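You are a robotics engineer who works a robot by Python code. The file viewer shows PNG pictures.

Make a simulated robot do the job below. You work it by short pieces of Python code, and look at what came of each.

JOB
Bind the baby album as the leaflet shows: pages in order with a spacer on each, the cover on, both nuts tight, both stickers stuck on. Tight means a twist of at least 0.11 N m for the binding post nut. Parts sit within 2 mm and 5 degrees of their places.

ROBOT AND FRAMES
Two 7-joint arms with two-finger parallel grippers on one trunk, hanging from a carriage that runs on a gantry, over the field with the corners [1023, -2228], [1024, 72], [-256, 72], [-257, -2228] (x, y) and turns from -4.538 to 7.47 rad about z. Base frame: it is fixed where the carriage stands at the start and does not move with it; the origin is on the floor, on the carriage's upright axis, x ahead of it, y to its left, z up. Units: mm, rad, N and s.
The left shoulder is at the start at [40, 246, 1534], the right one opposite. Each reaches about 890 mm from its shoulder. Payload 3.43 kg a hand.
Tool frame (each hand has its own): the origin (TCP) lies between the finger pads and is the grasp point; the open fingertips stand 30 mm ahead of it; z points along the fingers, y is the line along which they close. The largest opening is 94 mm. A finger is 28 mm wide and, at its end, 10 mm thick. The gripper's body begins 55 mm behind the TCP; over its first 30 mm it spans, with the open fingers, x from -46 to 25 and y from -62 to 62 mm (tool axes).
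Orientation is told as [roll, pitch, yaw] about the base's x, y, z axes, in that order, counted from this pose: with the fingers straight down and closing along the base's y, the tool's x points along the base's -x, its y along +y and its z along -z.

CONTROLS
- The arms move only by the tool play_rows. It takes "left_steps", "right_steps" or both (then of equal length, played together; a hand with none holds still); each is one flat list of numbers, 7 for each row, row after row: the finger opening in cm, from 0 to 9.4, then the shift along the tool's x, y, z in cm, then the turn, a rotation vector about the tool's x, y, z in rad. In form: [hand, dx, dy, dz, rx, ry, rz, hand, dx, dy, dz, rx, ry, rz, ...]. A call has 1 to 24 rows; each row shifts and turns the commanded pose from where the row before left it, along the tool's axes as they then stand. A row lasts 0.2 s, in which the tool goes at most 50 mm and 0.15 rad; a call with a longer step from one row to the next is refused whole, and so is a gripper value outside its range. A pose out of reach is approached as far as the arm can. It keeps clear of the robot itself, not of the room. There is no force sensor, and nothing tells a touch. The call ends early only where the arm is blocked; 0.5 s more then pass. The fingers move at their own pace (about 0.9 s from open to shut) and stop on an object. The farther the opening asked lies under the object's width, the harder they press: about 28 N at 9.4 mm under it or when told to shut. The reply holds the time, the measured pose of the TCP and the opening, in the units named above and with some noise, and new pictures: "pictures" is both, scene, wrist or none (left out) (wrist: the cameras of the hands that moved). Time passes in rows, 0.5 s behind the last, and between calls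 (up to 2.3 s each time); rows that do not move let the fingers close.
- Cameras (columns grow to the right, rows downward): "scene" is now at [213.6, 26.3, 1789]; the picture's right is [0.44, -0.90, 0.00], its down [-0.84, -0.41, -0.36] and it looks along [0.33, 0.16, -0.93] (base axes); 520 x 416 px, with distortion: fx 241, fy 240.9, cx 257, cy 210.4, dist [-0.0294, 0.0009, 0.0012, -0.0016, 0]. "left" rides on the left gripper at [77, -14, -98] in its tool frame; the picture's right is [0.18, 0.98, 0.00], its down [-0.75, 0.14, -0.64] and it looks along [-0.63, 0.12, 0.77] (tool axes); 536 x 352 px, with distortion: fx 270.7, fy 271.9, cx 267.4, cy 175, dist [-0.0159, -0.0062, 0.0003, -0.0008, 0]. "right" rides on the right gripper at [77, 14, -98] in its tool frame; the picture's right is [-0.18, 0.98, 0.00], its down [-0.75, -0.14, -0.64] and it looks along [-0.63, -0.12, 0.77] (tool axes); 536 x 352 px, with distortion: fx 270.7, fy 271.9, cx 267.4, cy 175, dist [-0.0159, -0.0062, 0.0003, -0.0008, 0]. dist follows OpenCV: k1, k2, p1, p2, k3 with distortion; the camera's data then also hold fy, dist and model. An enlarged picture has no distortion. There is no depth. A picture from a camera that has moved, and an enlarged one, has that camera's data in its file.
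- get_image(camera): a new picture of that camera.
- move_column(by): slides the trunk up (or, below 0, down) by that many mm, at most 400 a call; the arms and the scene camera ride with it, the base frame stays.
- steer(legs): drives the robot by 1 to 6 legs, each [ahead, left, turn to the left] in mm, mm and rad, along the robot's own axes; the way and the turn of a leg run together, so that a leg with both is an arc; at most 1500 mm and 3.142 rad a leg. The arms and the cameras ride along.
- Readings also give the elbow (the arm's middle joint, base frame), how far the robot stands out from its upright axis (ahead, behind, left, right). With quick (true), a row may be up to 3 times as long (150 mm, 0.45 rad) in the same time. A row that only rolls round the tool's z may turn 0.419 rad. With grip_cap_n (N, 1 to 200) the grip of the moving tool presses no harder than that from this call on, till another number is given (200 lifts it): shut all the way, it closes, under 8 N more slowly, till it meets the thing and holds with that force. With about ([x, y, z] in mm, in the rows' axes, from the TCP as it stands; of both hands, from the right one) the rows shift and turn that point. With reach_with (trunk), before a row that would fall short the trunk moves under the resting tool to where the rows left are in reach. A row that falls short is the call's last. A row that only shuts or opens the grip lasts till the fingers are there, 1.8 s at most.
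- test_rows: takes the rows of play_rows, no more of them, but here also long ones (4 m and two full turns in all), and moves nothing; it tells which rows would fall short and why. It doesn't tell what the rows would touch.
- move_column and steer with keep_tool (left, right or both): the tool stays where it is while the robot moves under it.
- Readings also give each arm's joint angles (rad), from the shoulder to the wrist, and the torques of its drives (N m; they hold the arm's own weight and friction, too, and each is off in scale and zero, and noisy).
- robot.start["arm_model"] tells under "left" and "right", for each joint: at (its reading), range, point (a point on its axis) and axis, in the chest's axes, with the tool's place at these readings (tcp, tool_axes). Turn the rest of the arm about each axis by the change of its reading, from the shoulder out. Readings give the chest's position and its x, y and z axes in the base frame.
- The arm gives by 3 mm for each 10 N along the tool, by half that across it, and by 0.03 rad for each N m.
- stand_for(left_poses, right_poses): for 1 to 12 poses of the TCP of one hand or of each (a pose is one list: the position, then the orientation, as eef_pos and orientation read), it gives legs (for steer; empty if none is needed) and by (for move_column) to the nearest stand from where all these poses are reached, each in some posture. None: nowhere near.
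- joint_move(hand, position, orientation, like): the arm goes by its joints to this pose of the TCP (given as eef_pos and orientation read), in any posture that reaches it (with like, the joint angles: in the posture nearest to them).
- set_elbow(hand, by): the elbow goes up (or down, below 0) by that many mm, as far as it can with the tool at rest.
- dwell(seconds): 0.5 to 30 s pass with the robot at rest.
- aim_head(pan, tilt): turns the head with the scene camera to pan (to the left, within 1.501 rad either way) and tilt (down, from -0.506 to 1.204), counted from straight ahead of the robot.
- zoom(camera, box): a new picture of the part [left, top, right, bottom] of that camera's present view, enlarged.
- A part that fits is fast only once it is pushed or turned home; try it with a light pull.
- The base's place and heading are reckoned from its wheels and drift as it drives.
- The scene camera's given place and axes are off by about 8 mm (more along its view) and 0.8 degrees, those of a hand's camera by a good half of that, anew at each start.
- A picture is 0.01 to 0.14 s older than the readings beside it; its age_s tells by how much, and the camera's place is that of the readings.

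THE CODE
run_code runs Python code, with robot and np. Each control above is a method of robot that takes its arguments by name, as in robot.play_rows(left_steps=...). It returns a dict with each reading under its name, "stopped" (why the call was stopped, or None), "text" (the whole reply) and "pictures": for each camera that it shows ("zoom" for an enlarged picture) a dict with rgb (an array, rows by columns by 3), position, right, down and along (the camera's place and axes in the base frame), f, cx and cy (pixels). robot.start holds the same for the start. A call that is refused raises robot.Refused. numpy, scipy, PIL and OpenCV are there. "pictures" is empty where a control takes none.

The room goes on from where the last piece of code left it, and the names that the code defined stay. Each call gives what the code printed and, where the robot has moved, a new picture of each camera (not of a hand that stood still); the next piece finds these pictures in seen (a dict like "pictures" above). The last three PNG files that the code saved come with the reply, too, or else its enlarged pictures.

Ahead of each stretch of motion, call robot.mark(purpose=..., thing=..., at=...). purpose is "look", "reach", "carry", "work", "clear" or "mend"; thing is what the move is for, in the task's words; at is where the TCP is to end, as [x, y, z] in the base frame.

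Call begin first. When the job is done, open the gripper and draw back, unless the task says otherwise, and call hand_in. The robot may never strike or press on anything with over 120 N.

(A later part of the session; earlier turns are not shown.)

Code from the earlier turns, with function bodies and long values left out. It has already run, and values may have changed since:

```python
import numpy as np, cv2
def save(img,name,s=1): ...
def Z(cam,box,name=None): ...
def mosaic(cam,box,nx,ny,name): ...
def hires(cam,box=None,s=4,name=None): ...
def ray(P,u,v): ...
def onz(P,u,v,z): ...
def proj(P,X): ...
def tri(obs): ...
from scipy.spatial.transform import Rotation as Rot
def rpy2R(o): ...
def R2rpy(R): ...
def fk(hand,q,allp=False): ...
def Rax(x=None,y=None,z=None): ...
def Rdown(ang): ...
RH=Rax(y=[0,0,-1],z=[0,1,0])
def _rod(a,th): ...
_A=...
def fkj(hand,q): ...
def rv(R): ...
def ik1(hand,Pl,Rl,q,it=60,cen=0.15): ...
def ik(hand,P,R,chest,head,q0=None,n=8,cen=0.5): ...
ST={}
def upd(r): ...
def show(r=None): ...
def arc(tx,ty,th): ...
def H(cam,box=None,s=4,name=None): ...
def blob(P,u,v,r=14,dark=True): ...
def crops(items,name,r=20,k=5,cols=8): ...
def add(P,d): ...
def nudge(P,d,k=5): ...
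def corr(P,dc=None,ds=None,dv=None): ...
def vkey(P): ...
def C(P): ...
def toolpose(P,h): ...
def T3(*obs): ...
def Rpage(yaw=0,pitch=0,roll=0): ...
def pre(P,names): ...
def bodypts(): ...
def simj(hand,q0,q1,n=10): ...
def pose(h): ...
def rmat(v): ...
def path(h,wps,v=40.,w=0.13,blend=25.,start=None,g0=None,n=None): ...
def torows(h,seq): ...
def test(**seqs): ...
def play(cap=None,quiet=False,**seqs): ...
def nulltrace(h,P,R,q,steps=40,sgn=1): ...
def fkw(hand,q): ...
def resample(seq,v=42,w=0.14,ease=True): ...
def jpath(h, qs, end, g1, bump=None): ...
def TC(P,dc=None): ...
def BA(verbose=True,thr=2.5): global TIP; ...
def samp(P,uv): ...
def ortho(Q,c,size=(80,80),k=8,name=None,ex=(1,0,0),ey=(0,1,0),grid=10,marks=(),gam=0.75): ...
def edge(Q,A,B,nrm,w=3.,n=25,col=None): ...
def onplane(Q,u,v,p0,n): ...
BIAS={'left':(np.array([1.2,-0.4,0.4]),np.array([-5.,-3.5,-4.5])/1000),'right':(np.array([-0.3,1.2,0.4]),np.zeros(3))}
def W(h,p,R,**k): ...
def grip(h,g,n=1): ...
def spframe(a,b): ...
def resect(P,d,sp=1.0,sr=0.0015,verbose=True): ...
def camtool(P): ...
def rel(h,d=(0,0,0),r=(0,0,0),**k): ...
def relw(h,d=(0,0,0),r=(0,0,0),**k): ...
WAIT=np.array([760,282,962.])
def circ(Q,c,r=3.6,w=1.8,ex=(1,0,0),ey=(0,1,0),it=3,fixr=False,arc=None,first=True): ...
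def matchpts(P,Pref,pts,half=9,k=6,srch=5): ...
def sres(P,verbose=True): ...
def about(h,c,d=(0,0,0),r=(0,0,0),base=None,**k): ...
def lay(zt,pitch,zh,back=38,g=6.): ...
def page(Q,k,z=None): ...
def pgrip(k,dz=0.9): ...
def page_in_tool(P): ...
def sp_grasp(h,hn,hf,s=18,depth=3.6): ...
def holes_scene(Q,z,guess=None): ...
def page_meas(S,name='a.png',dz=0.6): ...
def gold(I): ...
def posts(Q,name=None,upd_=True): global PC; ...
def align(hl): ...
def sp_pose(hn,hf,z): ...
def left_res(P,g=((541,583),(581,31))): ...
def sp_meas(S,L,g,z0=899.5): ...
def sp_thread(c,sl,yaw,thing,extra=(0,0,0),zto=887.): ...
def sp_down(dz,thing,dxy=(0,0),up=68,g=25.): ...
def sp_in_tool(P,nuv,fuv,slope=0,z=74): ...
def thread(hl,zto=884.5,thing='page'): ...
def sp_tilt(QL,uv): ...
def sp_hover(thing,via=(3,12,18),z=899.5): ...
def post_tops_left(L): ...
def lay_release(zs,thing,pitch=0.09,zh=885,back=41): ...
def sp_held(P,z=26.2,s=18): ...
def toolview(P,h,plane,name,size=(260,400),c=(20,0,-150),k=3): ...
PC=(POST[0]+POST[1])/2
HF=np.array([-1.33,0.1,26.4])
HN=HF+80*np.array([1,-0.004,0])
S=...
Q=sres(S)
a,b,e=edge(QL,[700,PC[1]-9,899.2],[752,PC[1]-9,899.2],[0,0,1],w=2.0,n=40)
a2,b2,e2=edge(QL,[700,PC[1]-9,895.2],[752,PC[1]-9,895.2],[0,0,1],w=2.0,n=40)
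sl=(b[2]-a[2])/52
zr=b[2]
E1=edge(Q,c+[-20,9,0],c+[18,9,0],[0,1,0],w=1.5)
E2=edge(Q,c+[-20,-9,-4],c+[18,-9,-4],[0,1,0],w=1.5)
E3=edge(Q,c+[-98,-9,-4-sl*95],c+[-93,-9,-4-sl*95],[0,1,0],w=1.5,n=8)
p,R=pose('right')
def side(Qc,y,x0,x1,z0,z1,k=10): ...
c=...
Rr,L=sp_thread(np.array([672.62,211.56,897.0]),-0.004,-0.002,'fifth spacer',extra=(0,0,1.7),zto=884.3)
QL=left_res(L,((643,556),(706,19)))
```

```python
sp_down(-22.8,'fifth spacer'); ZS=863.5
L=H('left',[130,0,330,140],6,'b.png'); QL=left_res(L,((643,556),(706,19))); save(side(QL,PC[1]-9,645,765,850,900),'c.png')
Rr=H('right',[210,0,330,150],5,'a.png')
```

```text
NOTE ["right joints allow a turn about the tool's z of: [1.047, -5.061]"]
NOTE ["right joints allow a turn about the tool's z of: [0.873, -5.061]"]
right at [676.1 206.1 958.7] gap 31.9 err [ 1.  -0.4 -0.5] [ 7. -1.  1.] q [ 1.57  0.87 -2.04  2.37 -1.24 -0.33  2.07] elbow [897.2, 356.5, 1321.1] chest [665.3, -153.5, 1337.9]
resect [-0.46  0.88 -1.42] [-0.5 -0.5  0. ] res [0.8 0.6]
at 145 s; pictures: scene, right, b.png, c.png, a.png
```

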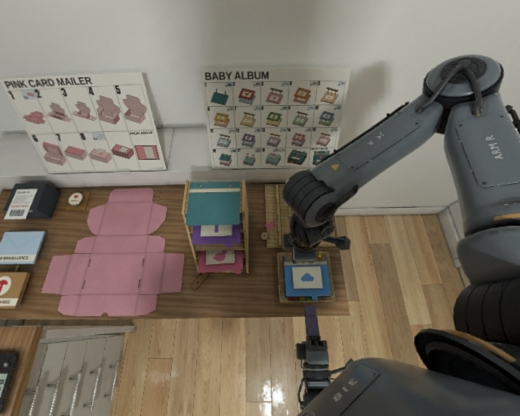

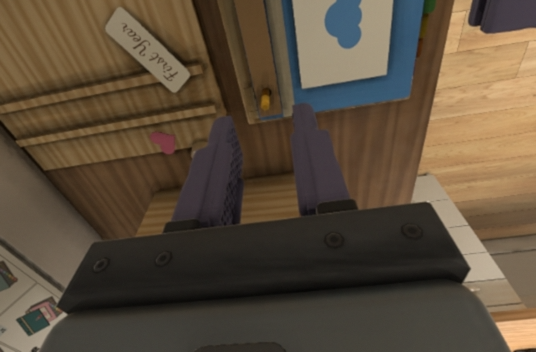

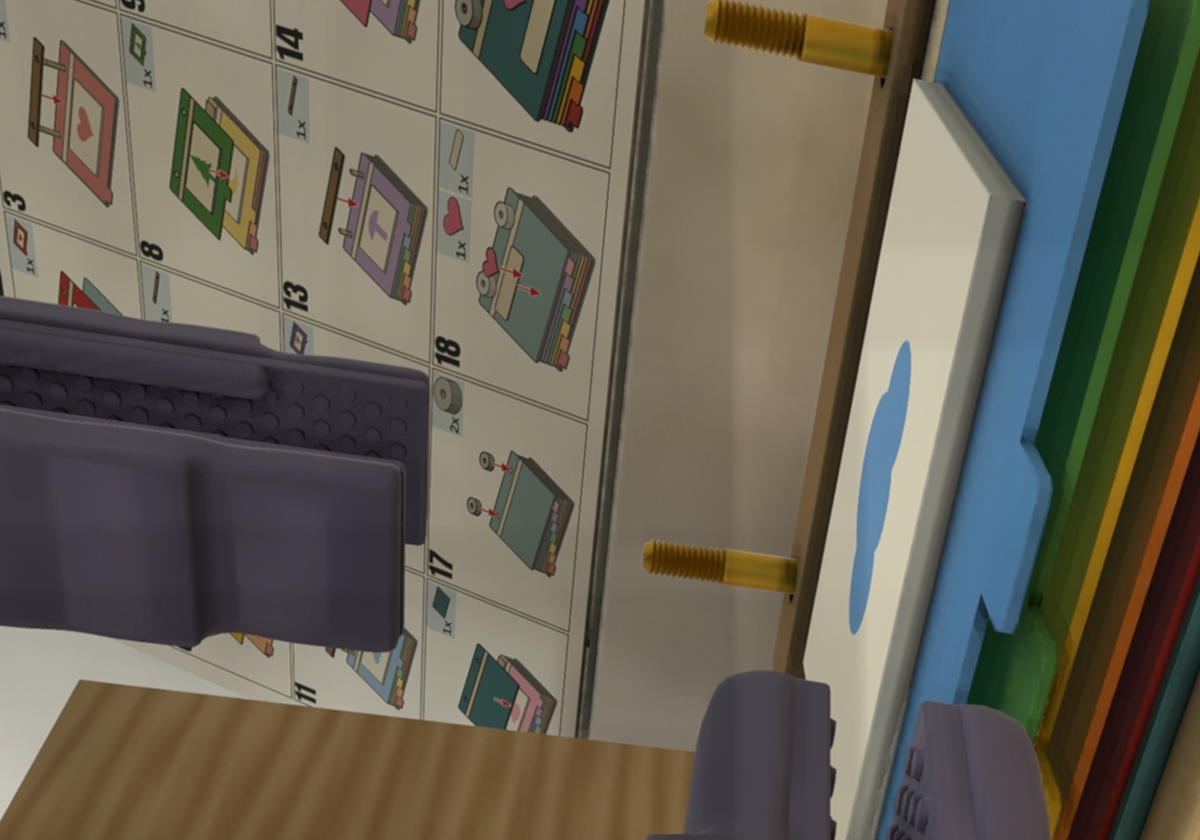

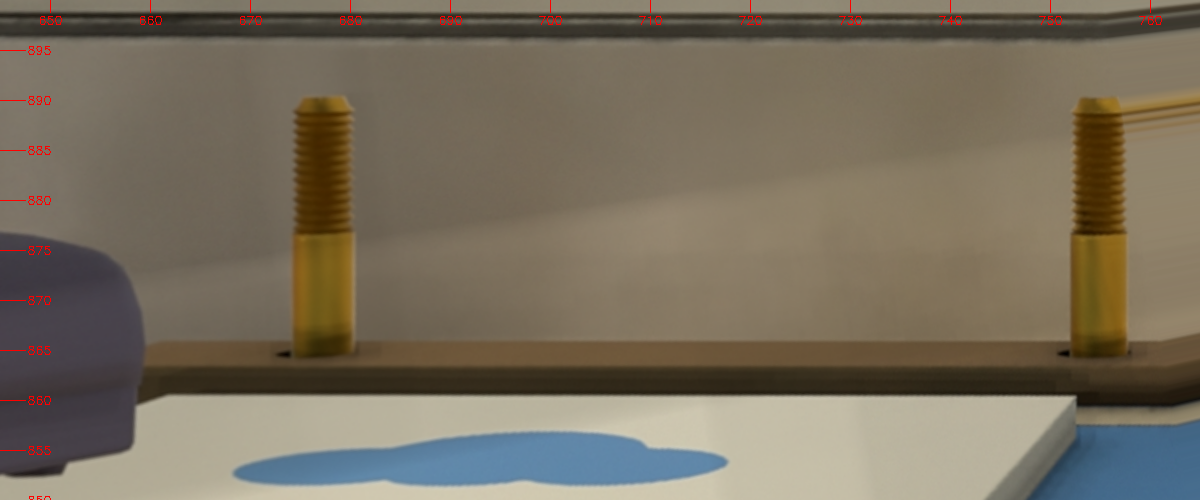

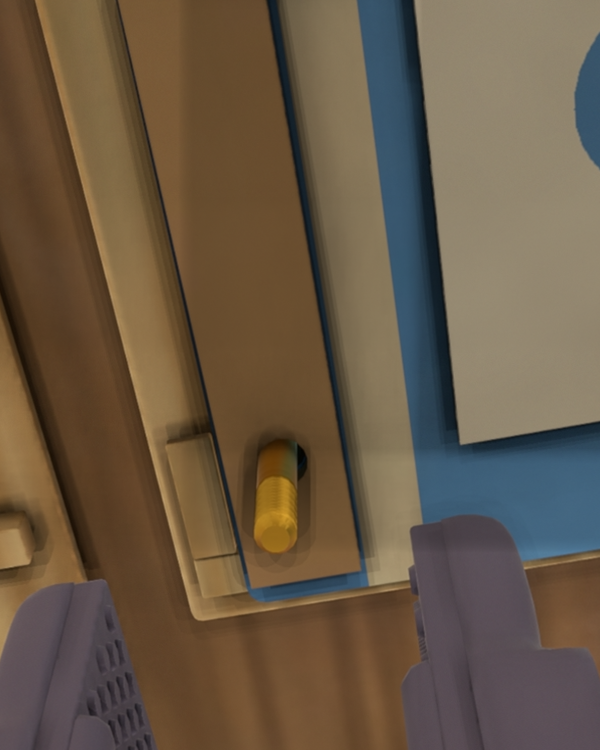

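```python
BIAS['left']=(np.array([0.0,1.5,0.5]),np.array([-0.001,-0.004,-0.002]))
pp,Rp=pgrip('purple'); print(pp)
sL=path('left',[W('left',[590,50,945],Rp,b=60,g=12),W('left',[pp[0],140,pp[2]],Rp,b=35,g=14),W('left',pp-[0,25,0],Rp,b=0,v=30),W('left',pp,Rp,g=14,v=14)])
sL+=[(sL[-1][0],sL[-1][1],0.)]
sR=path('right',[W('right',WAIT,Rdown(0),g=32)],v=25)
r=test(left=sL,right=sR)
if 'short' not in r['text']:
    robot.mark(purpose='reach',thing='purple page',at=list(pp)); play(left=sL,right=sR)
    L=H('left',[150,20,400,220],3,'b.png'); S=H('scene',[150,165,360,345],6,'a.png'); Q=sres(S); posts(Q)
```

```text
[459.015 211.272 976.9  ]
13 rows: every row is in reach
NOTE ["left joints allow a turn about the tool's z of: [5.236, -1.571]", "right joints allow a turn about the tool's z of: [1.396, -4.538]"]
left at [459.5 213.7 977.5] gap 0.7 err [0.5 3.9 1.1] [-3.8 -6.  -4.5] q [ 0.03  0.41 -1.07  1.88  0.46 -0.07  1.79] elbow [337.6, -307.8, 1015.5] chest [665.3, -153.8, 1336.0]
right at [758.7 282.2 961.3] gap 31.9 err [-0.9  1.6  0.2] [5.  5.  1.6] q [ 1.66  1.27 -2.1   2.31 -1.21 -0.28  1.6 ] elbow [1022.7, 308.2, 1329.7] chest [665.3, -153.8, 1336.0]
11 refs resect [-0.03  0.37  0.13] [ 0.2 -0.1  0.3] res [0.2 0.2 0.4 0.8 0.5 0.6 0.2 0.1 0.2 0.2 0.3]
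posts [673.35 209.56 889.8 ] [753.25 209.79 889.8 ] 79.9
at 148 s; pictures: scene, right, left, b.png, a.png
```

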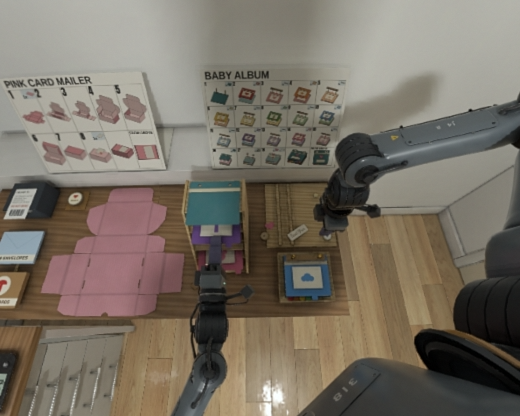

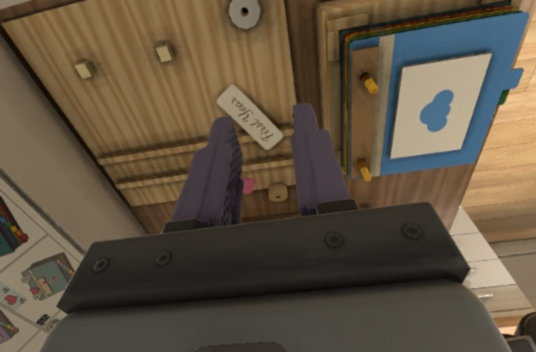

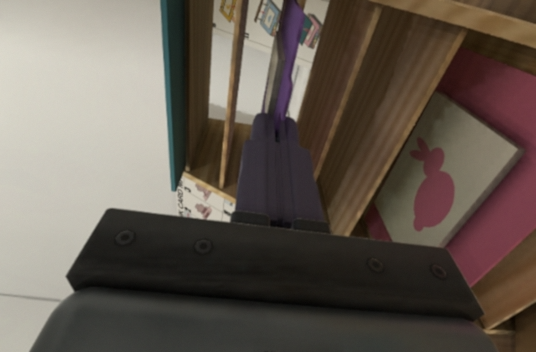

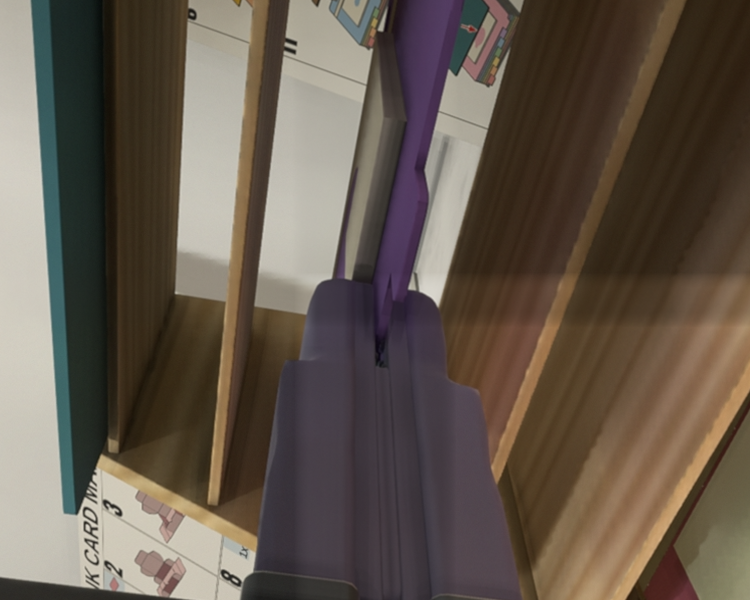

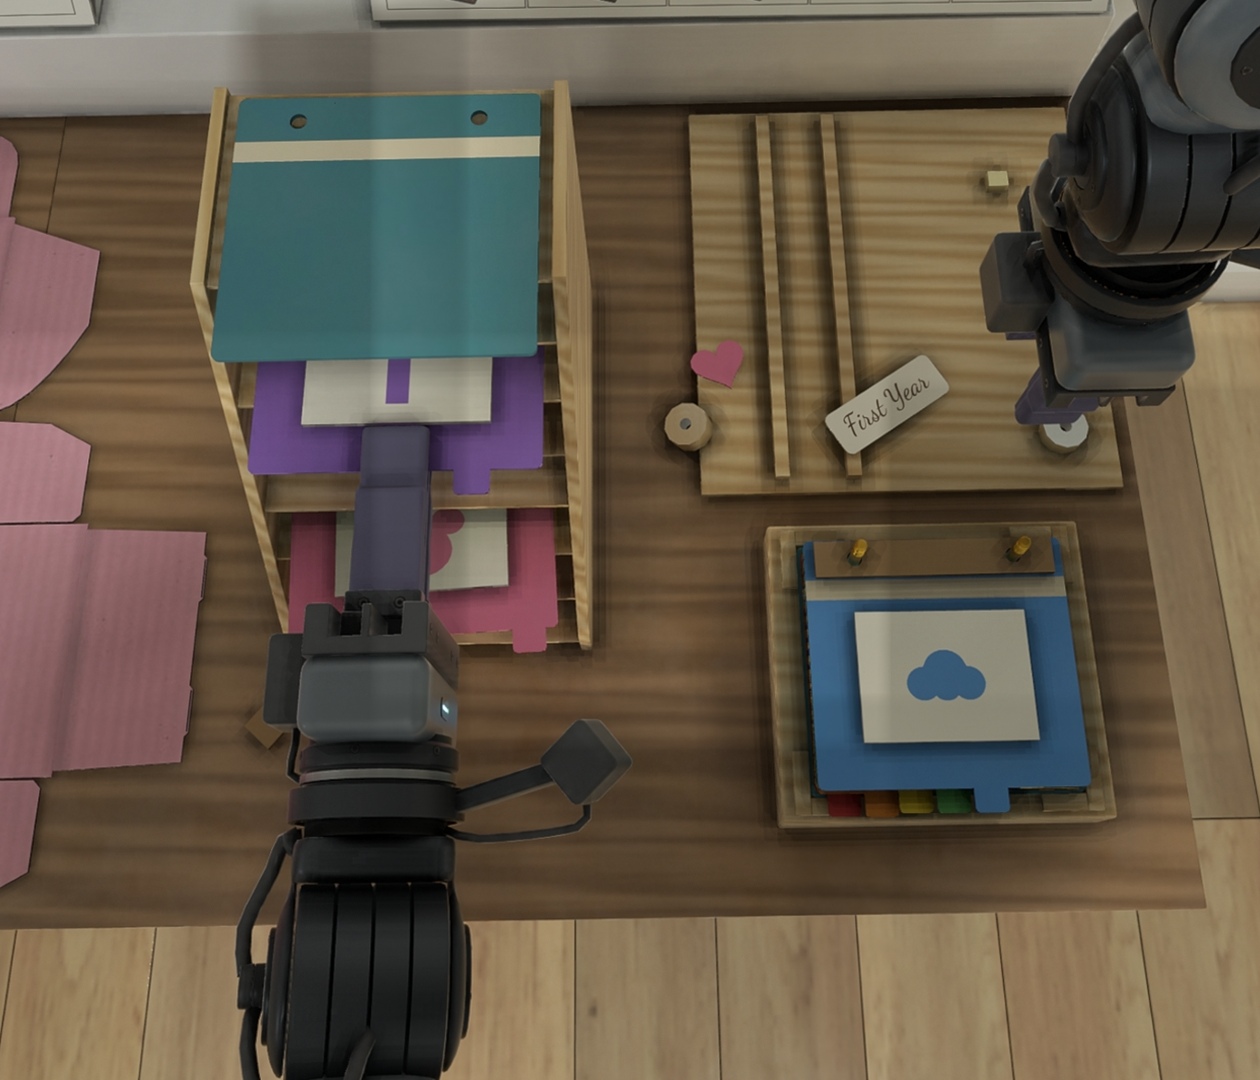

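```python
hov=np.array([PC[0],PC[1]-122.8,897.5]); BIAS['left']=(np.array([0.6,2.2,1.0]),np.array([-0.001,-0.004,-0.004]))
s=path('left',[relw('left',[0,-8,2.5],v=12,b=3),W('left',[459,72,980],RH,b=22,v=34),W('left',[615,68,968],RH,b=40),W('left',hov+[-6,-3,16],RH,b=14),W('left',hov,RH,v=14)])
for p,R,g in s: print(p.round(1),(p+R@[65,0,133]).round(1))
r=test(left=s)
if 'short' not in r['text']:
    robot.mark(purpose='carry',thing='purple page',at=list(hov)); play(left=s)
    S=H('scene',[240,180,355,320],8,'b.png'); hl=page_meas(S); print(align(hl))
```

```text
[459.  204.1 978.2] [523.6 337.3 978. ]
[458.9 176.7 978.9] [523.5 309.9 978.8]
[458.7 144.2 978.9] [523.3 277.4 978.8]
[458.6 111.6 979. ] [523.1 244.9 978.8]
[460.6  80.2 978.8] [525.1 213.4 978.7]
[485.6  69.1 976.9] [550.1 202.4 976.8]
[523.8  68.1 974. ] [588.3 201.4 973.8]
[562.   67.1 971. ] [626.4 200.4 970.9]
[599.5  66.9 966.3] [664.  200.1 966.2]
[634.6  69.6 954.3] [699.  202.8 954.1]
[667.4  74.9 935.7] [731.9 208.2 935.6]
[698.3  80.3 917.3] [762.8 213.5 917.2]
[710.4  83.5 902.7] [774.8 216.8 902.6]
[712.7  84.7 896.5] [777.2 217.9 896.4]
14 rows: every row is in reach
NOTE ["left joints allow a turn about the tool's z of: [4.887, -1.92]"]
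left at [711.4  85.9 896.6] gap 0.6 err [-1.3  1.2  0.1] [-2.8 -5.  -3.4] q [-0.37  0.09 -1.34  1.52  0.72  0.39  1.46] elbow [511.9, -363.7, 1017.2] chest [665.3, -153.8, 1336.4]
10 refs resect [-0.05  0.58 -0.15] [ 0.3 -0.1  0.2] res [0.4 0.3 0.6 0.7 0.6 0.3 0.3 0.4 0.3 0.2]
[(array([670.981, 208.678, 897.2  ]), 3.72, 0.05), (array([750.893, 208.751, 897.2  ]), 3.71, 0.04)] pitch 79.91 z by pitch 896.4
(array([710.937, 208.714, 897.2  ]), array([2.359, 0.963, 0.   ]), np.float64(0.001971033442435083))
at 151 s; pictures: scene, left, b.png, a.png
```

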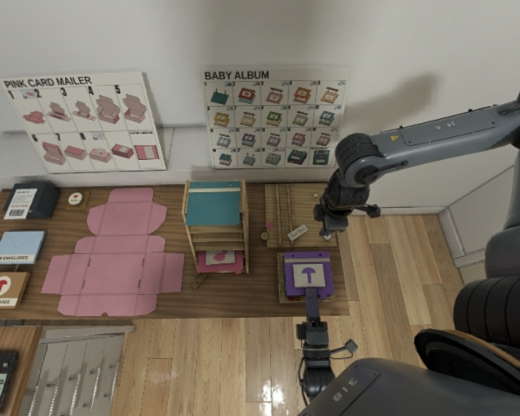

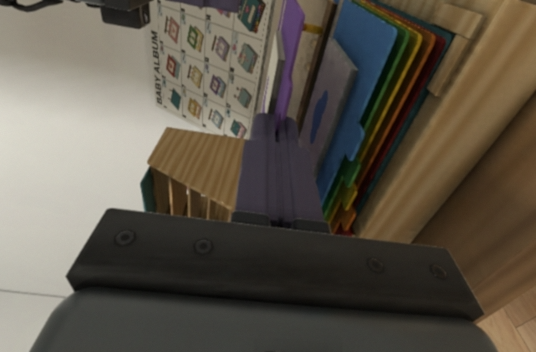

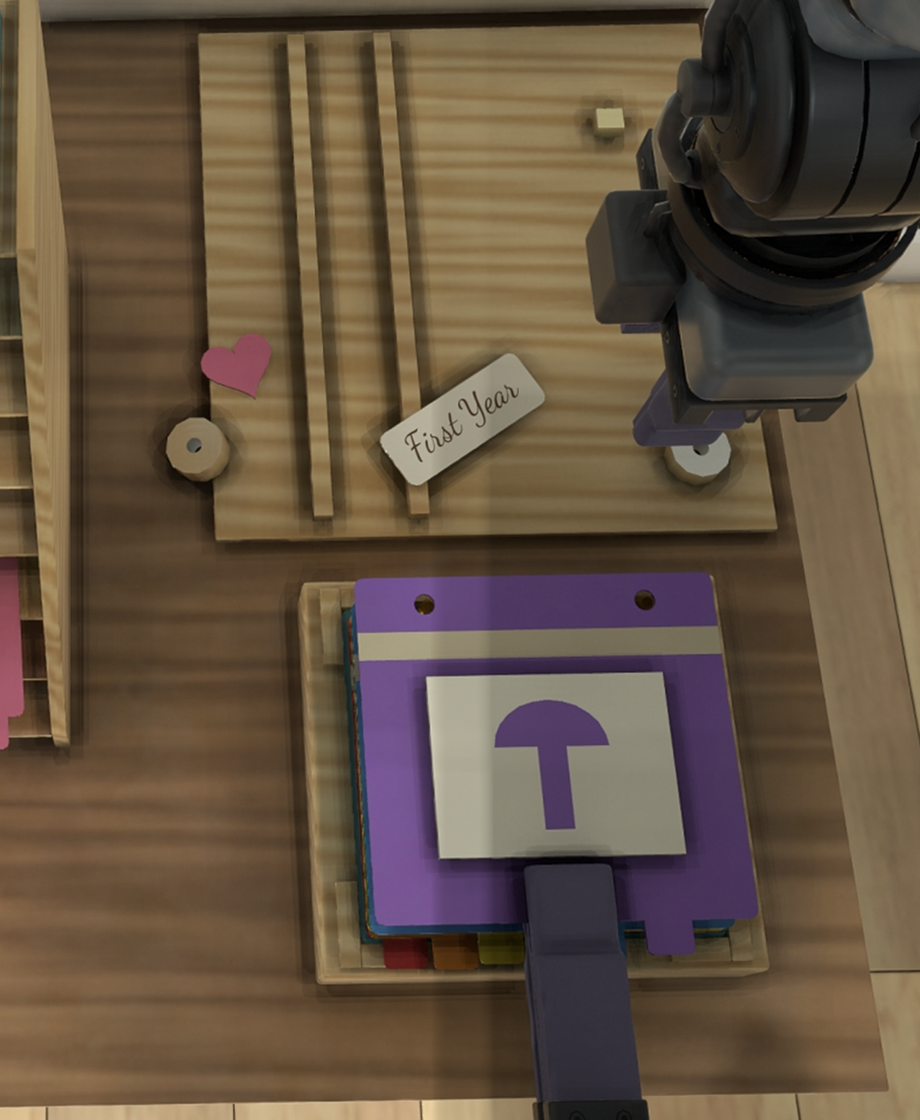

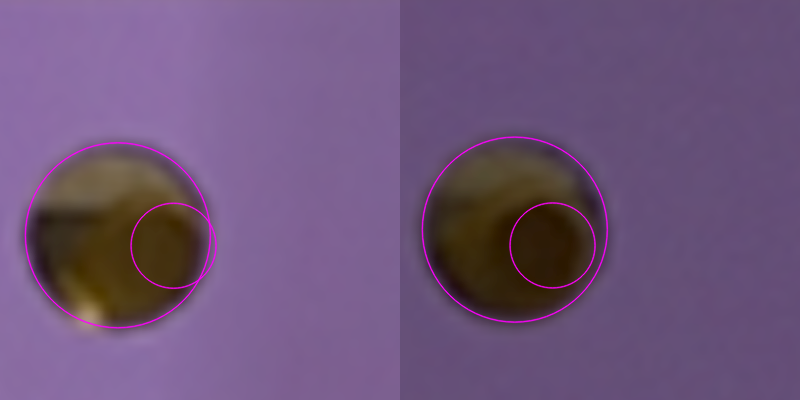

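```python
Rr=thread(hl,thing='purple page')
```

```text
fix [2.359 0.963 0.   ] 0.001971033442435083
NOTE ["left joints allow a turn about the tool's z of: [4.887, -1.92]"]
left at [714.   87.6 885.4] gap 0.6 err [-1.3  2.   1.6] [-4.8 -5.  -3.4] q [-0.37  0.07 -1.33  1.46  0.71  0.42  1.48] elbow [516.6, -354.4, 1017.3] chest [665.3, -153.8, 1336.4]
at 152 s; pictures: scene, left, b.png
```

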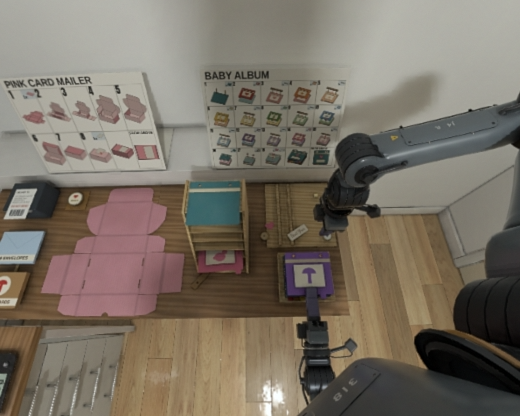

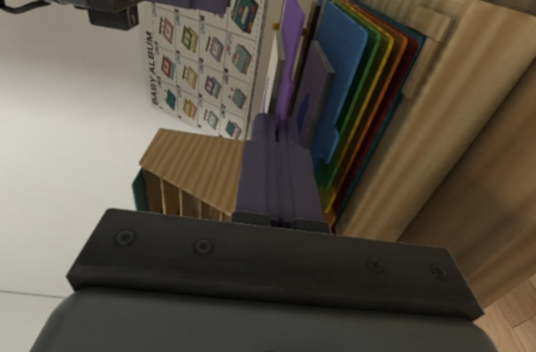

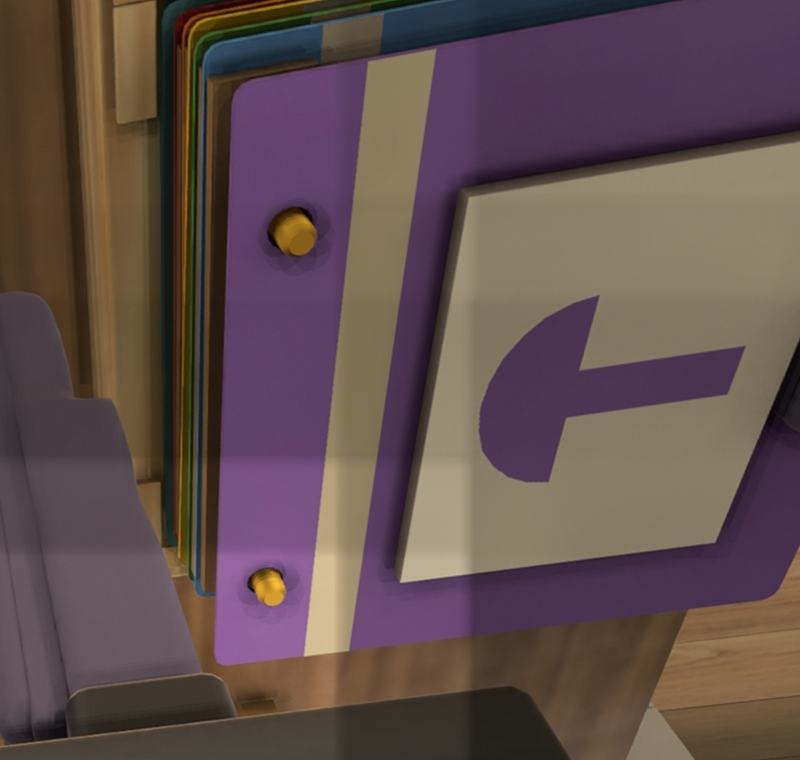

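```python
print(lay_release(ZS,'purple page'))
S=H('scene',[150,165,360,345],6,'a.png'); Q=sres(S); L=H('left',[130,0,430,200],4,'b.png')
posts(Q)
```

```text
11 rows: every row is in reach
NOTE ["left joints allow a turn about the tool's z of: [4.887, -1.92]"]
NOTE ["left joints allow a turn about the tool's z of: [4.712, -2.094]"]
left at [714.6  47.1 883.2] gap 6.9 err [-0.9  1.9  1.2] [-3.8 -6.5 -4. ] q [-0.44  0.15 -1.36  1.57  0.75  0.35  1.44] elbow [506.7, -389.2, 1023.2] chest [665.4, -153.8, 1336.2]
True
12 refs resect [-0.02  0.33  0.05] [ 0.1 -0.1  0.6] res [0.5 0.4 0.4 0.8 0.3 0.6 0.3 0.1 0.5 0.1 0.5 0.5]
posts [673.54 209.43 889.8 ] [753.36 209.6  889.8 ] 79.82
at 155 s; pictures: scene, left, a.png, b.png
```

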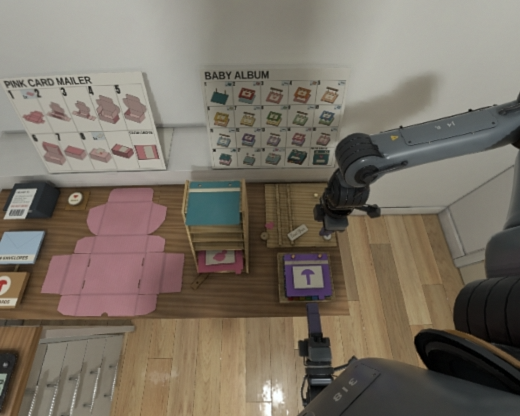

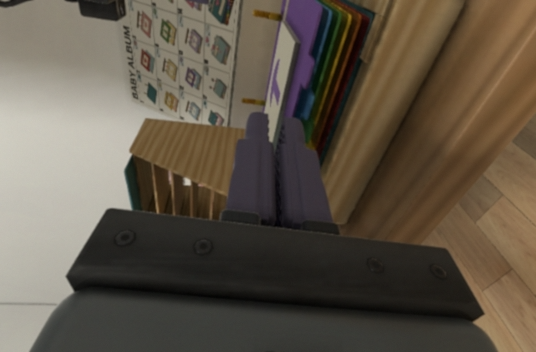

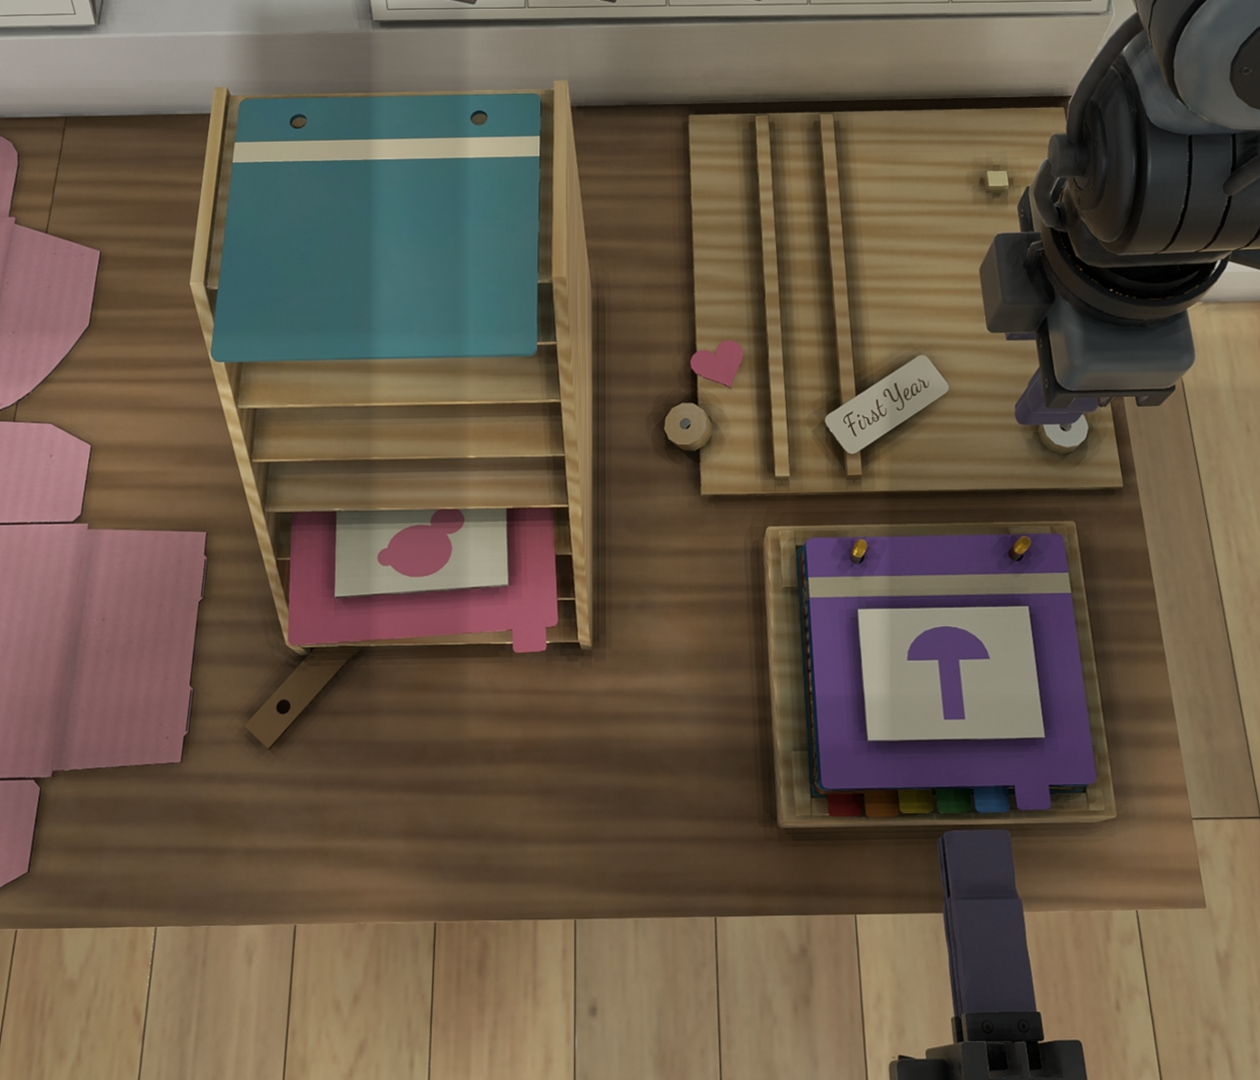

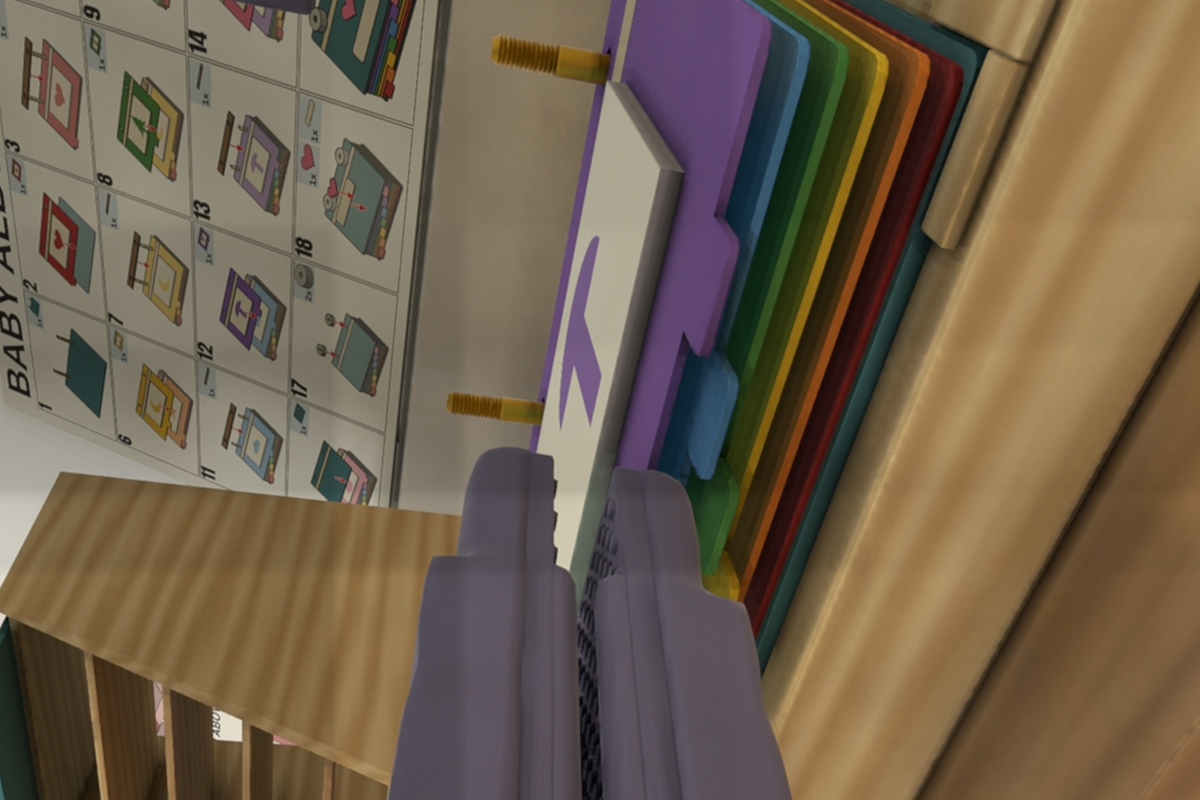

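```python
q=np.array(ST['right_joint angles']); P_,R_,ps=fkw('right',q); print(P_,pose('right')[0]); print(ps.round(1)); print(_A['right'][5])
print((ps-P_)@R_)
def Rlean(az,al):
    d=np.array([np.cos(az),np.sin(az),0.]); return Rax(x=d*np.cos(al)-[0,0,np.sin(al)],z=-d*np.sin(al)-[0,0,np.cos(al)])
ch=ST['chest position']; hd=np.arctan2(ST['chest axes'][0][1],ST['chest axes'][0][0]); print(ch,hd)
for al in (0.55,0.65,0.75):
    R7=Rlean(np.pi/2,al); t7=np.array([460,320,800.])-R7@[14,0,30]
    o=ik('right',t7,R7,ch,hd,q0=q)
    for m,qq,e in o: print(al,t7.round(1),round(m,2),qq.round(2),fkw('right',qq)[2][2:].round(0).tolist())
R7=Rlean(0,0.65); t7=np.array([736.5,210,865.])-R7@[14,0,30]
for m,qq,e in ik('right',t7,R7,ch,hd,q0=q): print(t7.round(1),round(m,2),qq.round(2),fkw('right',qq)[2][2:].round(0).tolist())
```

```text
[759.066 283.129 962.179] [758.9 282.1 961.3]
[[ 782.6  -20.1 1336.2]
 [ 841.8   22.6 1336.2]
 [ 903.3  103.4 1338.7]
 [1024.8  309.4 1331. ]
 [ 759.6  304.  1227.4]
 [ 759.8  282.7 1152.2]
 [ 759.6  282.9 1097.2]]
[[-1.152  2.967]
 [-0.2    2.566]
 [-2.566  2.566]
 [ 0.035  2.513]
 [-1.466  1.466]
 [-2.007  2.007]
 [-3.002  3.002]]
[[  21.23   302.558 -374.726]
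 [  80.565  260.031 -374.879]
 [ 142.291  179.337 -377.453]
 [ 264.266  -26.314 -369.841]
 [  -0.536  -21.389 -265.137]
 [  -0.008    0.015 -190.   ]
 [  -0.006    0.011 -135.   ]]
[665.4, -153.8, 1336.2] 2.1950563465918624
0.55 [460.  323.7 832.9] 0.28 [ 1.32  0.09 -2.28  0.72 -0.95  0.88 -0.15] [[792.0, 107.0, 1311.0], [657.0, 289.0, 1232.0], [451.0, 398.0, 1068.0], [460.0, 423.0, 995.0], [460.0, 394.0, 948.0]]
0.65 [460.  327.  832.4] 0.1 [ 1.3   0.03 -2.47  0.62 -0.76  1.14 -0.03] [[787.0, 104.0, 1309.0], [647.0, 278.0, 1223.0], [458.0, 405.0, 1053.0], [460.0, 442.0, 984.0], [460.0, 409.0, 940.0]]
[743.5 210.  897.4] 0.21 [ 0.47  1.58 -1.57  2.3  -0.05 -0.21  0.77] [[924.0, 82.0, 1337.0], [1109.0, 232.0, 1310.0], [914.0, 221.0, 1102.0], [859.0, 210.0, 1049.0], [825.0, 210.0, 1005.0]]
at 155 s; pictures: none, as the robot has not moved
```

```python
def boxd(P,lo,hi):
    P=np.atleast_2d(P); d=np.maximum(np.maximum(np.array(lo)-P,P-np.array(hi)),0); o=np.linalg.norm(d,axis=1)
    ins=np.minimum(P-np.array(lo),np.array(hi)-P).min(1); return np.where(o>0,o,-ins)
SH=[([385.5,175+16*i,822+30*i],[534.6,269+16*i,826+30*i]) for i in range(8)]+[([391,253,1036],[526,378,1039])]
def d_rack(P):
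    d=np.min([boxd(P,*b) for b in SH],0)
    w=np.min([boxd(P,[x0,yf,z0],[x1,384,z1]) for x0,x1 in((380,385.5),(534.6,538.5)) for yf,z0,z1 in((172,800,860),(188,860,900),(214,900,960),(246,960,1000),(268,1000,1041))],0)
    return d,w
def d_back(P):
    P=np.atleast_2d(P); l=boxd(P,[-500,516,700],[1500,700,890]); n=np.array([0,-258,148.])/np.hypot(258,148); f=(P-[0,514,897])@n
    f=np.where(P[:,2]>880,f,1e3); return l,f
def grid(x,y,z,n=(3,3,3)): return np.array(np.meshgrid(np.linspace(*x,n[0]),np.linspace(*y,n[1]),np.linspace(*z,n[2]))).reshape(3,-1).T
def hand_pts(g,side=1):
    return dict(fing=np.vstack([grid((-14,14),sorted((s*g/2,s*(g/2+10))),(5,30),(2,2,4)) for s in(-1,1)]+[grid((-14,14),sorted((s*g/2,s*(g/2+15))),(-55,5),(2,2,6)) for s in(-1,1)]),
      rail=grid((-25,25),(-52,52),(-105,-55),(4,6,6)),box=grid((-46,-25),(-30,30),(-95,-55),(2,3,9)),cam=grid((62,102),(side*14-18,side*14+18),(-134,-90),(3,3,3)))
def clear(p,R,g,ps=None):
    out={}
    parts={k:(p+v@R.T,0) for k,v in hand_pts(g).items()}
    parts['flange']=(p+np.outer(np.linspace(-150,-105,4),R[:,2]),38); parts['j6']=(p[None]-190*R[:,2],52)
    if ps is not None:
        parts['j5']=(ps[4][None],58); parts['fore']=(ps[4]+np.outer(np.linspace(0,1,12),ps[3]-ps[4]),48); parts['elbow']=(ps[3][None],70)
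    for k,(P,r) in parts.items():
        a,b=d_rack(P); c,d=d_back(P); v=[a.min()-r,b.min()-r,c.min()-r,d.min()-r]; i=int(np.argmin(v)); out[k]=(round(v[i]),['shelf','wall','ledge','leaf'][i])
    return out
def fkc(hand,q,ch,hd):
    Rc=Rot.from_euler('z',hd).as_matrix(); P,R,ps,_=fkj(hand,q); return Rc@P+ch,Rc@R,ps@Rc.T+ch
def swivel(hand,P,R,ch,hd,q0,steps=14,dq=0.12):
    Rc=Rot.from_euler('z',hd).as_matrix(); Pl=Rc.T@(P-ch); Rl=Rc.T@R; q,e,_=ik1(hand,Pl,Rl,q0,cen=0.5); out=[]
    if e>1.5: return out
    out=[q]
    for sg in(1,-1):
        qq=q.copy(); nprev=None
        for i in range(steps):
            J=fkj(hand,qq)[3]; n=np.linalg.svd(J)[2][-1]; n=n*np.sign(n[2])*sg if nprev is None else n*np.sign(n@nprev); nprev=n
            qq,e,_=ik1(hand,Pl,Rl,qq+dq*n,it=8,cen=0)
            if e>1.5: break
            out=out+[qq] if sg>0 else [qq]+out
    return out
al=0.56; R7=Rlean(np.pi/2,al); t7=np.array([456,329,800.])-R7@[14,0,30]; print(t7,clear(t7,R7,94))
ch0=np.array(ch)
for qq in swivel('right',t7,R7,ch0,hd,q)[::2]:
    ps=fkc('right',qq,ch0,hd)[2]; c=clear(t7,R7,94,ps); print(qq.round(2),ps[3].round(),ps[4].round(),c['j5'],c['fore'])
print()
for dx,dy,dz,dh in [(0,60,0,0),(0,120,0,0),(0,180,0,0),(0,0,0,.3),(0,0,0,.6),(0,60,0,.3),(0,120,0,.3),(0,120,60,0),(0,120,60,.3),(0,0,-80,0),(0,60,-60,.3),(-100,60,0,0),(100,120,0,.3)]:
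    c_=ch0+[dx,dy,dz]; o=ik('right',t7,R7,c_,hd+dh,q0=q)
    for m,qq,e in o:
        ps=fkc('right',qq,c_,hd+dh)[2]; c=clear(t7,R7,94,ps); print((dx,dy,dz,dh),qq.round(2),ps[3].round(),ps[4].round(),c['j5'],c['fore'],c['elbow'])
```

```text
[456.    333.074 832.854] {'fing': (8, 'wall'), 'rail': (18, 'wall'), 'box': (10, 'shelf'), 'cam': (18, 'leaf'), 'flange': (21, 'shelf'), 'j6': (13, 'shelf')}
[ 1.39  0.07 -2.53  0.8  -0.56  1.01  0.17] [ 654.  293. 1250.] [ 468.  401. 1064.] (-25, 'shelf') (-15, 'shelf')
[ 1.36  0.06 -2.45  0.73 -0.72  1.    0.03] [ 652.  288. 1240.] [ 458.  401. 1065.] (-24, 'shelf') (-14, 'shelf')
[ 1.32  0.04 -2.38  0.65 -0.87  0.98 -0.1 ] [ 648.  281. 1229.] [ 449.  402. 1065.] (-23, 'shelf') (-13, 'shelf')
[ 1.27  0.01 -2.32  0.53 -1.01  0.98 -0.24] [ 640.  269. 1217.] [ 441.  404. 1064.] (-22, 'shelf') (-12, 'shelf')
[ 1.23 -0.05 -2.32  0.38 -1.12  1.02 -0.36] [ 628.  251. 1203.] [ 433.  403. 1062.] (-24, 'shelf') (-14, 'shelf')
[ 1.18 -0.12 -2.4   0.23 -1.16  1.12 -0.42] [ 617.  230. 1187.] [ 427.  398. 1057.] (-31, 'shelf') (-21, 'shelf')
[ 1.12 -0.17 -2.53  0.1  -1.15  1.25 -0.42] [ 613.  212. 1170.] [ 426.  390. 1051.] (-41, 'shelf') (-31, 'shelf')

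(0, 60, 0, 0) [ 1.31  0.17 -2.11  0.94 -0.99  0.67 -0.08] [ 678.  362. 1233.] [ 452.  426. 1071.] (-1, 'shelf') (9, 'shelf') (167, 'wall')
(0, 120, 0, 0) [ 1.28  0.23 -2.01  1.17 -0.97  0.48  0.04] [ 696.  430. 1227.] [ 458.  440. 1072.] (11, 'shelf') (21, 'shelf') (167, 'leaf')
(0, 180, 0, 0) [ 1.24  0.24 -1.96  1.34 -0.96  0.34  0.16] [ 702.  488. 1216.] [ 460.  451. 1070.] (20, 'shelf') (30, 'shelf') (111, 'leaf')
(0, 0, 0, 0.3) [ 1.29  0.64 -2.02  1.14 -0.97  0.59 -0.1 ] [ 672.  375. 1243.] [ 452.  432. 1072.] (4, 'shelf') (14, 'shelf') (172, 'wall')
(0, 0, 0, 0.6) [ 1.11  1.14 -1.82  1.44 -0.91  0.45 -0.06] [ 672.  419. 1254.] [ 454.  442. 1071.] (13, 'shelf') (23, 'shelf') (183, 'wall')
(0, 60, 0, 0.3) [ 1.25  0.69 -1.95  1.35 -0.94  0.44  0.03] [ 688.  439. 1238.] [ 457.  443. 1071.] (14, 'shelf') (24, 'shelf') (165, 'leaf')
(0, 120, 0, 0.3) [ 1.21  0.69 -1.9   1.51 -0.91  0.31  0.15] [ 693.  497. 1227.] [ 460.  454. 1069.] (22, 'shelf') (32, 'shelf') (110, 'leaf')
(0, 120, 60, 0) [ 1.15  0.12 -2.04  0.92 -0.96  0.52 -0.08] [ 676.  398. 1245.] [ 453.  438. 1072.] (9, 'shelf') (19, 'shelf') (176, 'wall')
(0, 120, 60, 0.3) [ 1.08  0.6  -1.88  1.31 -0.88  0.31  0.04] [ 678.  475. 1248.] [ 457.  453. 1070.] (21, 'shelf') (31, 'shelf') (138, 'leaf')
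(0, 0, -80, 0) [ 1.49  0.19 -2.22  0.94 -1.03  0.86 -0.1 ] [ 677.  317. 1212.] [ 450.  411. 1068.] (-14, 'shelf') (-4, 'shelf') (150, 'wall')
(0, 60, -60, 0.3) [ 1.4   0.76 -1.98  1.52 -0.97  0.45  0.12] [ 704.  453. 1218.] [ 460.  442. 1071.] (13, 'shelf') (23, 'shelf') (143, 'leaf')
(-100, 60, 0, 0) [ 1.3   0.49 -2.04  1.31 -1.    0.47 -0.11] [ 679.  403. 1240.] [ 452.  441. 1072.] (12, 'shelf') (22, 'shelf') (174, 'wall')
(100, 120, 0, 0.3) [ 1.26  0.39 -1.96  1.15 -0.91  0.49  0.16] [ 701.  453. 1227.] [ 462.  440. 1072.] (11, 'shelf') (21, 'shelf') (147, 'leaf')
at 155 s; pictures: none, as the robot has not moved
```

```python
fw=np.array([np.cos(hd),np.sin(hd),0]); qL=np.array(ST['left_joint angles']); pL,RL=pose('left')
for a in (140,180,220):
    c_=ch0+a*fw; print('ahead',a,c_.round())
    for qq in swivel('right',t7,R7,c_,hd,q,steps=6)[::3]:
        ps=fkc('right',qq,c_,hd)[2]; c=clear(t7,R7,94,ps); print('  ',qq.round(2),ps[3].round(),ps[4].round(),c['j5'],c['fore'],c['elbow'])
    print('  left',[(round(m,2),qq.round(2),e.round()) for m,qq,e in ik('left',pL,RL,c_,hd,q0=qL)])
print({k:v for k,v in ST.items() if 'stand' in k or 'trunk' in k or 'head' in k})
```

```text
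ahead 140 [ 584.  -40. 1336.]
   [ 1.5   0.35 -2.42  1.51 -0.55  0.52  0.27] [ 649.  454. 1289.] [ 467.  438. 1071.] (9, 'shelf') (19, 'shelf') (177, 'leaf')
   [ 1.39  0.42 -2.21  1.48 -0.77  0.46  0.14] [ 673.  456. 1261.] [ 461.  442. 1071.] (13, 'shelf') (23, 'shelf') (161, 'leaf')
   [ 1.27  0.47 -1.99  1.44 -0.97  0.37  0.02] [ 692.  452. 1231.] [ 457.  449. 1071.] (18, 'shelf') (28, 'shelf') (150, 'leaf')
   [ 1.14  0.5  -1.76  1.39 -1.15  0.26 -0.09] [ 707.  443. 1200.] [ 454.  457. 1068.] (25, 'shelf') (35, 'shelf') (142, 'leaf')
   [ 1.    0.5  -1.52  1.35 -1.31  0.12 -0.18] [ 717.  429. 1168.] [ 454.  467. 1065.] (33, 'shelf') (42, 'wall') (139, 'leaf')
  left [(0.23, array([-0.68,  0.11, -1.39,  1.39,  0.81,  0.65,  1.39]), array([ 479., -326., 1069.]))]
ahead 180 [ 560.   -8. 1336.]
   [ 1.49  0.4  -2.41  1.64 -0.56  0.41  0.29] [ 644.  492. 1287.] [ 465.  447. 1070.] (16, 'shelf') (26, 'shelf') (143, 'leaf')
   [ 1.37  0.49 -2.19  1.62 -0.77  0.35  0.17] [ 671.  493. 1257.] [ 461.  451. 1070.] (20, 'shelf') (30, 'shelf') (127, 'leaf')
   [ 1.24  0.55 -1.97  1.59 -0.96  0.26  0.07] [ 694.  487. 1225.] [ 457.  457. 1069.] (24, 'shelf') (34, 'shelf') (116, 'leaf')
   [ 1.09  0.58 -1.73  1.55 -1.14  0.17 -0.03] [ 711.  475. 1191.] [ 456.  464. 1066.] (30, 'shelf') (40, 'shelf') (110, 'leaf')
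   [ 0.93  0.58 -1.49  1.52 -1.3   0.05 -0.1 ] [ 723.  458. 1159.] [ 456.  472. 1062.] (37, 'shelf') (47, 'shelf') (108, 'leaf')
  left [(0.2, array([-0.76,  0.08, -1.37,  1.31,  0.82,  0.75,  1.39]), array([ 474., -303., 1085.]))]
ahead 220 [ 537.   25. 1336.]
   [ 1.47  0.45 -2.39  1.76 -0.56  0.3   0.3 ] [ 637.  528. 1282.] [ 463.  455. 1069.] (23, 'shelf') (33, 'shelf') (109, 'leaf')
   [ 1.34  0.54 -2.18  1.74 -0.77  0.24  0.2 ] [ 668.  527. 1250.] [ 460.  459. 1068.] (26, 'shelf') (36, 'shelf') (94, 'leaf')
   [ 1.19  0.61 -1.95  1.72 -0.95  0.17  0.11] [ 693.  519. 1216.] [ 457.  464. 1066.] (30, 'shelf') (40, 'shelf') (85, 'leaf')
   [ 1.03  0.64 -1.71  1.69 -1.13  0.08  0.03] [ 713.  505. 1182.] [ 456.  470. 1063.] (35, 'shelf') (45, 'shelf') (80, 'leaf')
   [ 0.86  0.64 -1.46  1.66 -1.29 -0.02 -0.04] [ 726.  485. 1149.] [ 456.  477. 1059.] (41, 'shelf') (51, 'shelf') (81, 'leaf')
  left [(0.16, array([-0.83,  0.04, -1.33,  1.21,  0.8 ,  0.87,  1.38]), array([ 472., -277., 1102.]))]
{'trunk travel left (down, up)': [-568.0, 213.0], 'robot x, y, heading': [668.2, -160.6, 2.197], 'stands out': [379.0, 167.0, 331.0, 638.0], 'head pan, tilt': [-0.63, 1.15]}
at 155 s; pictures: none, as the robot has not moved
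```

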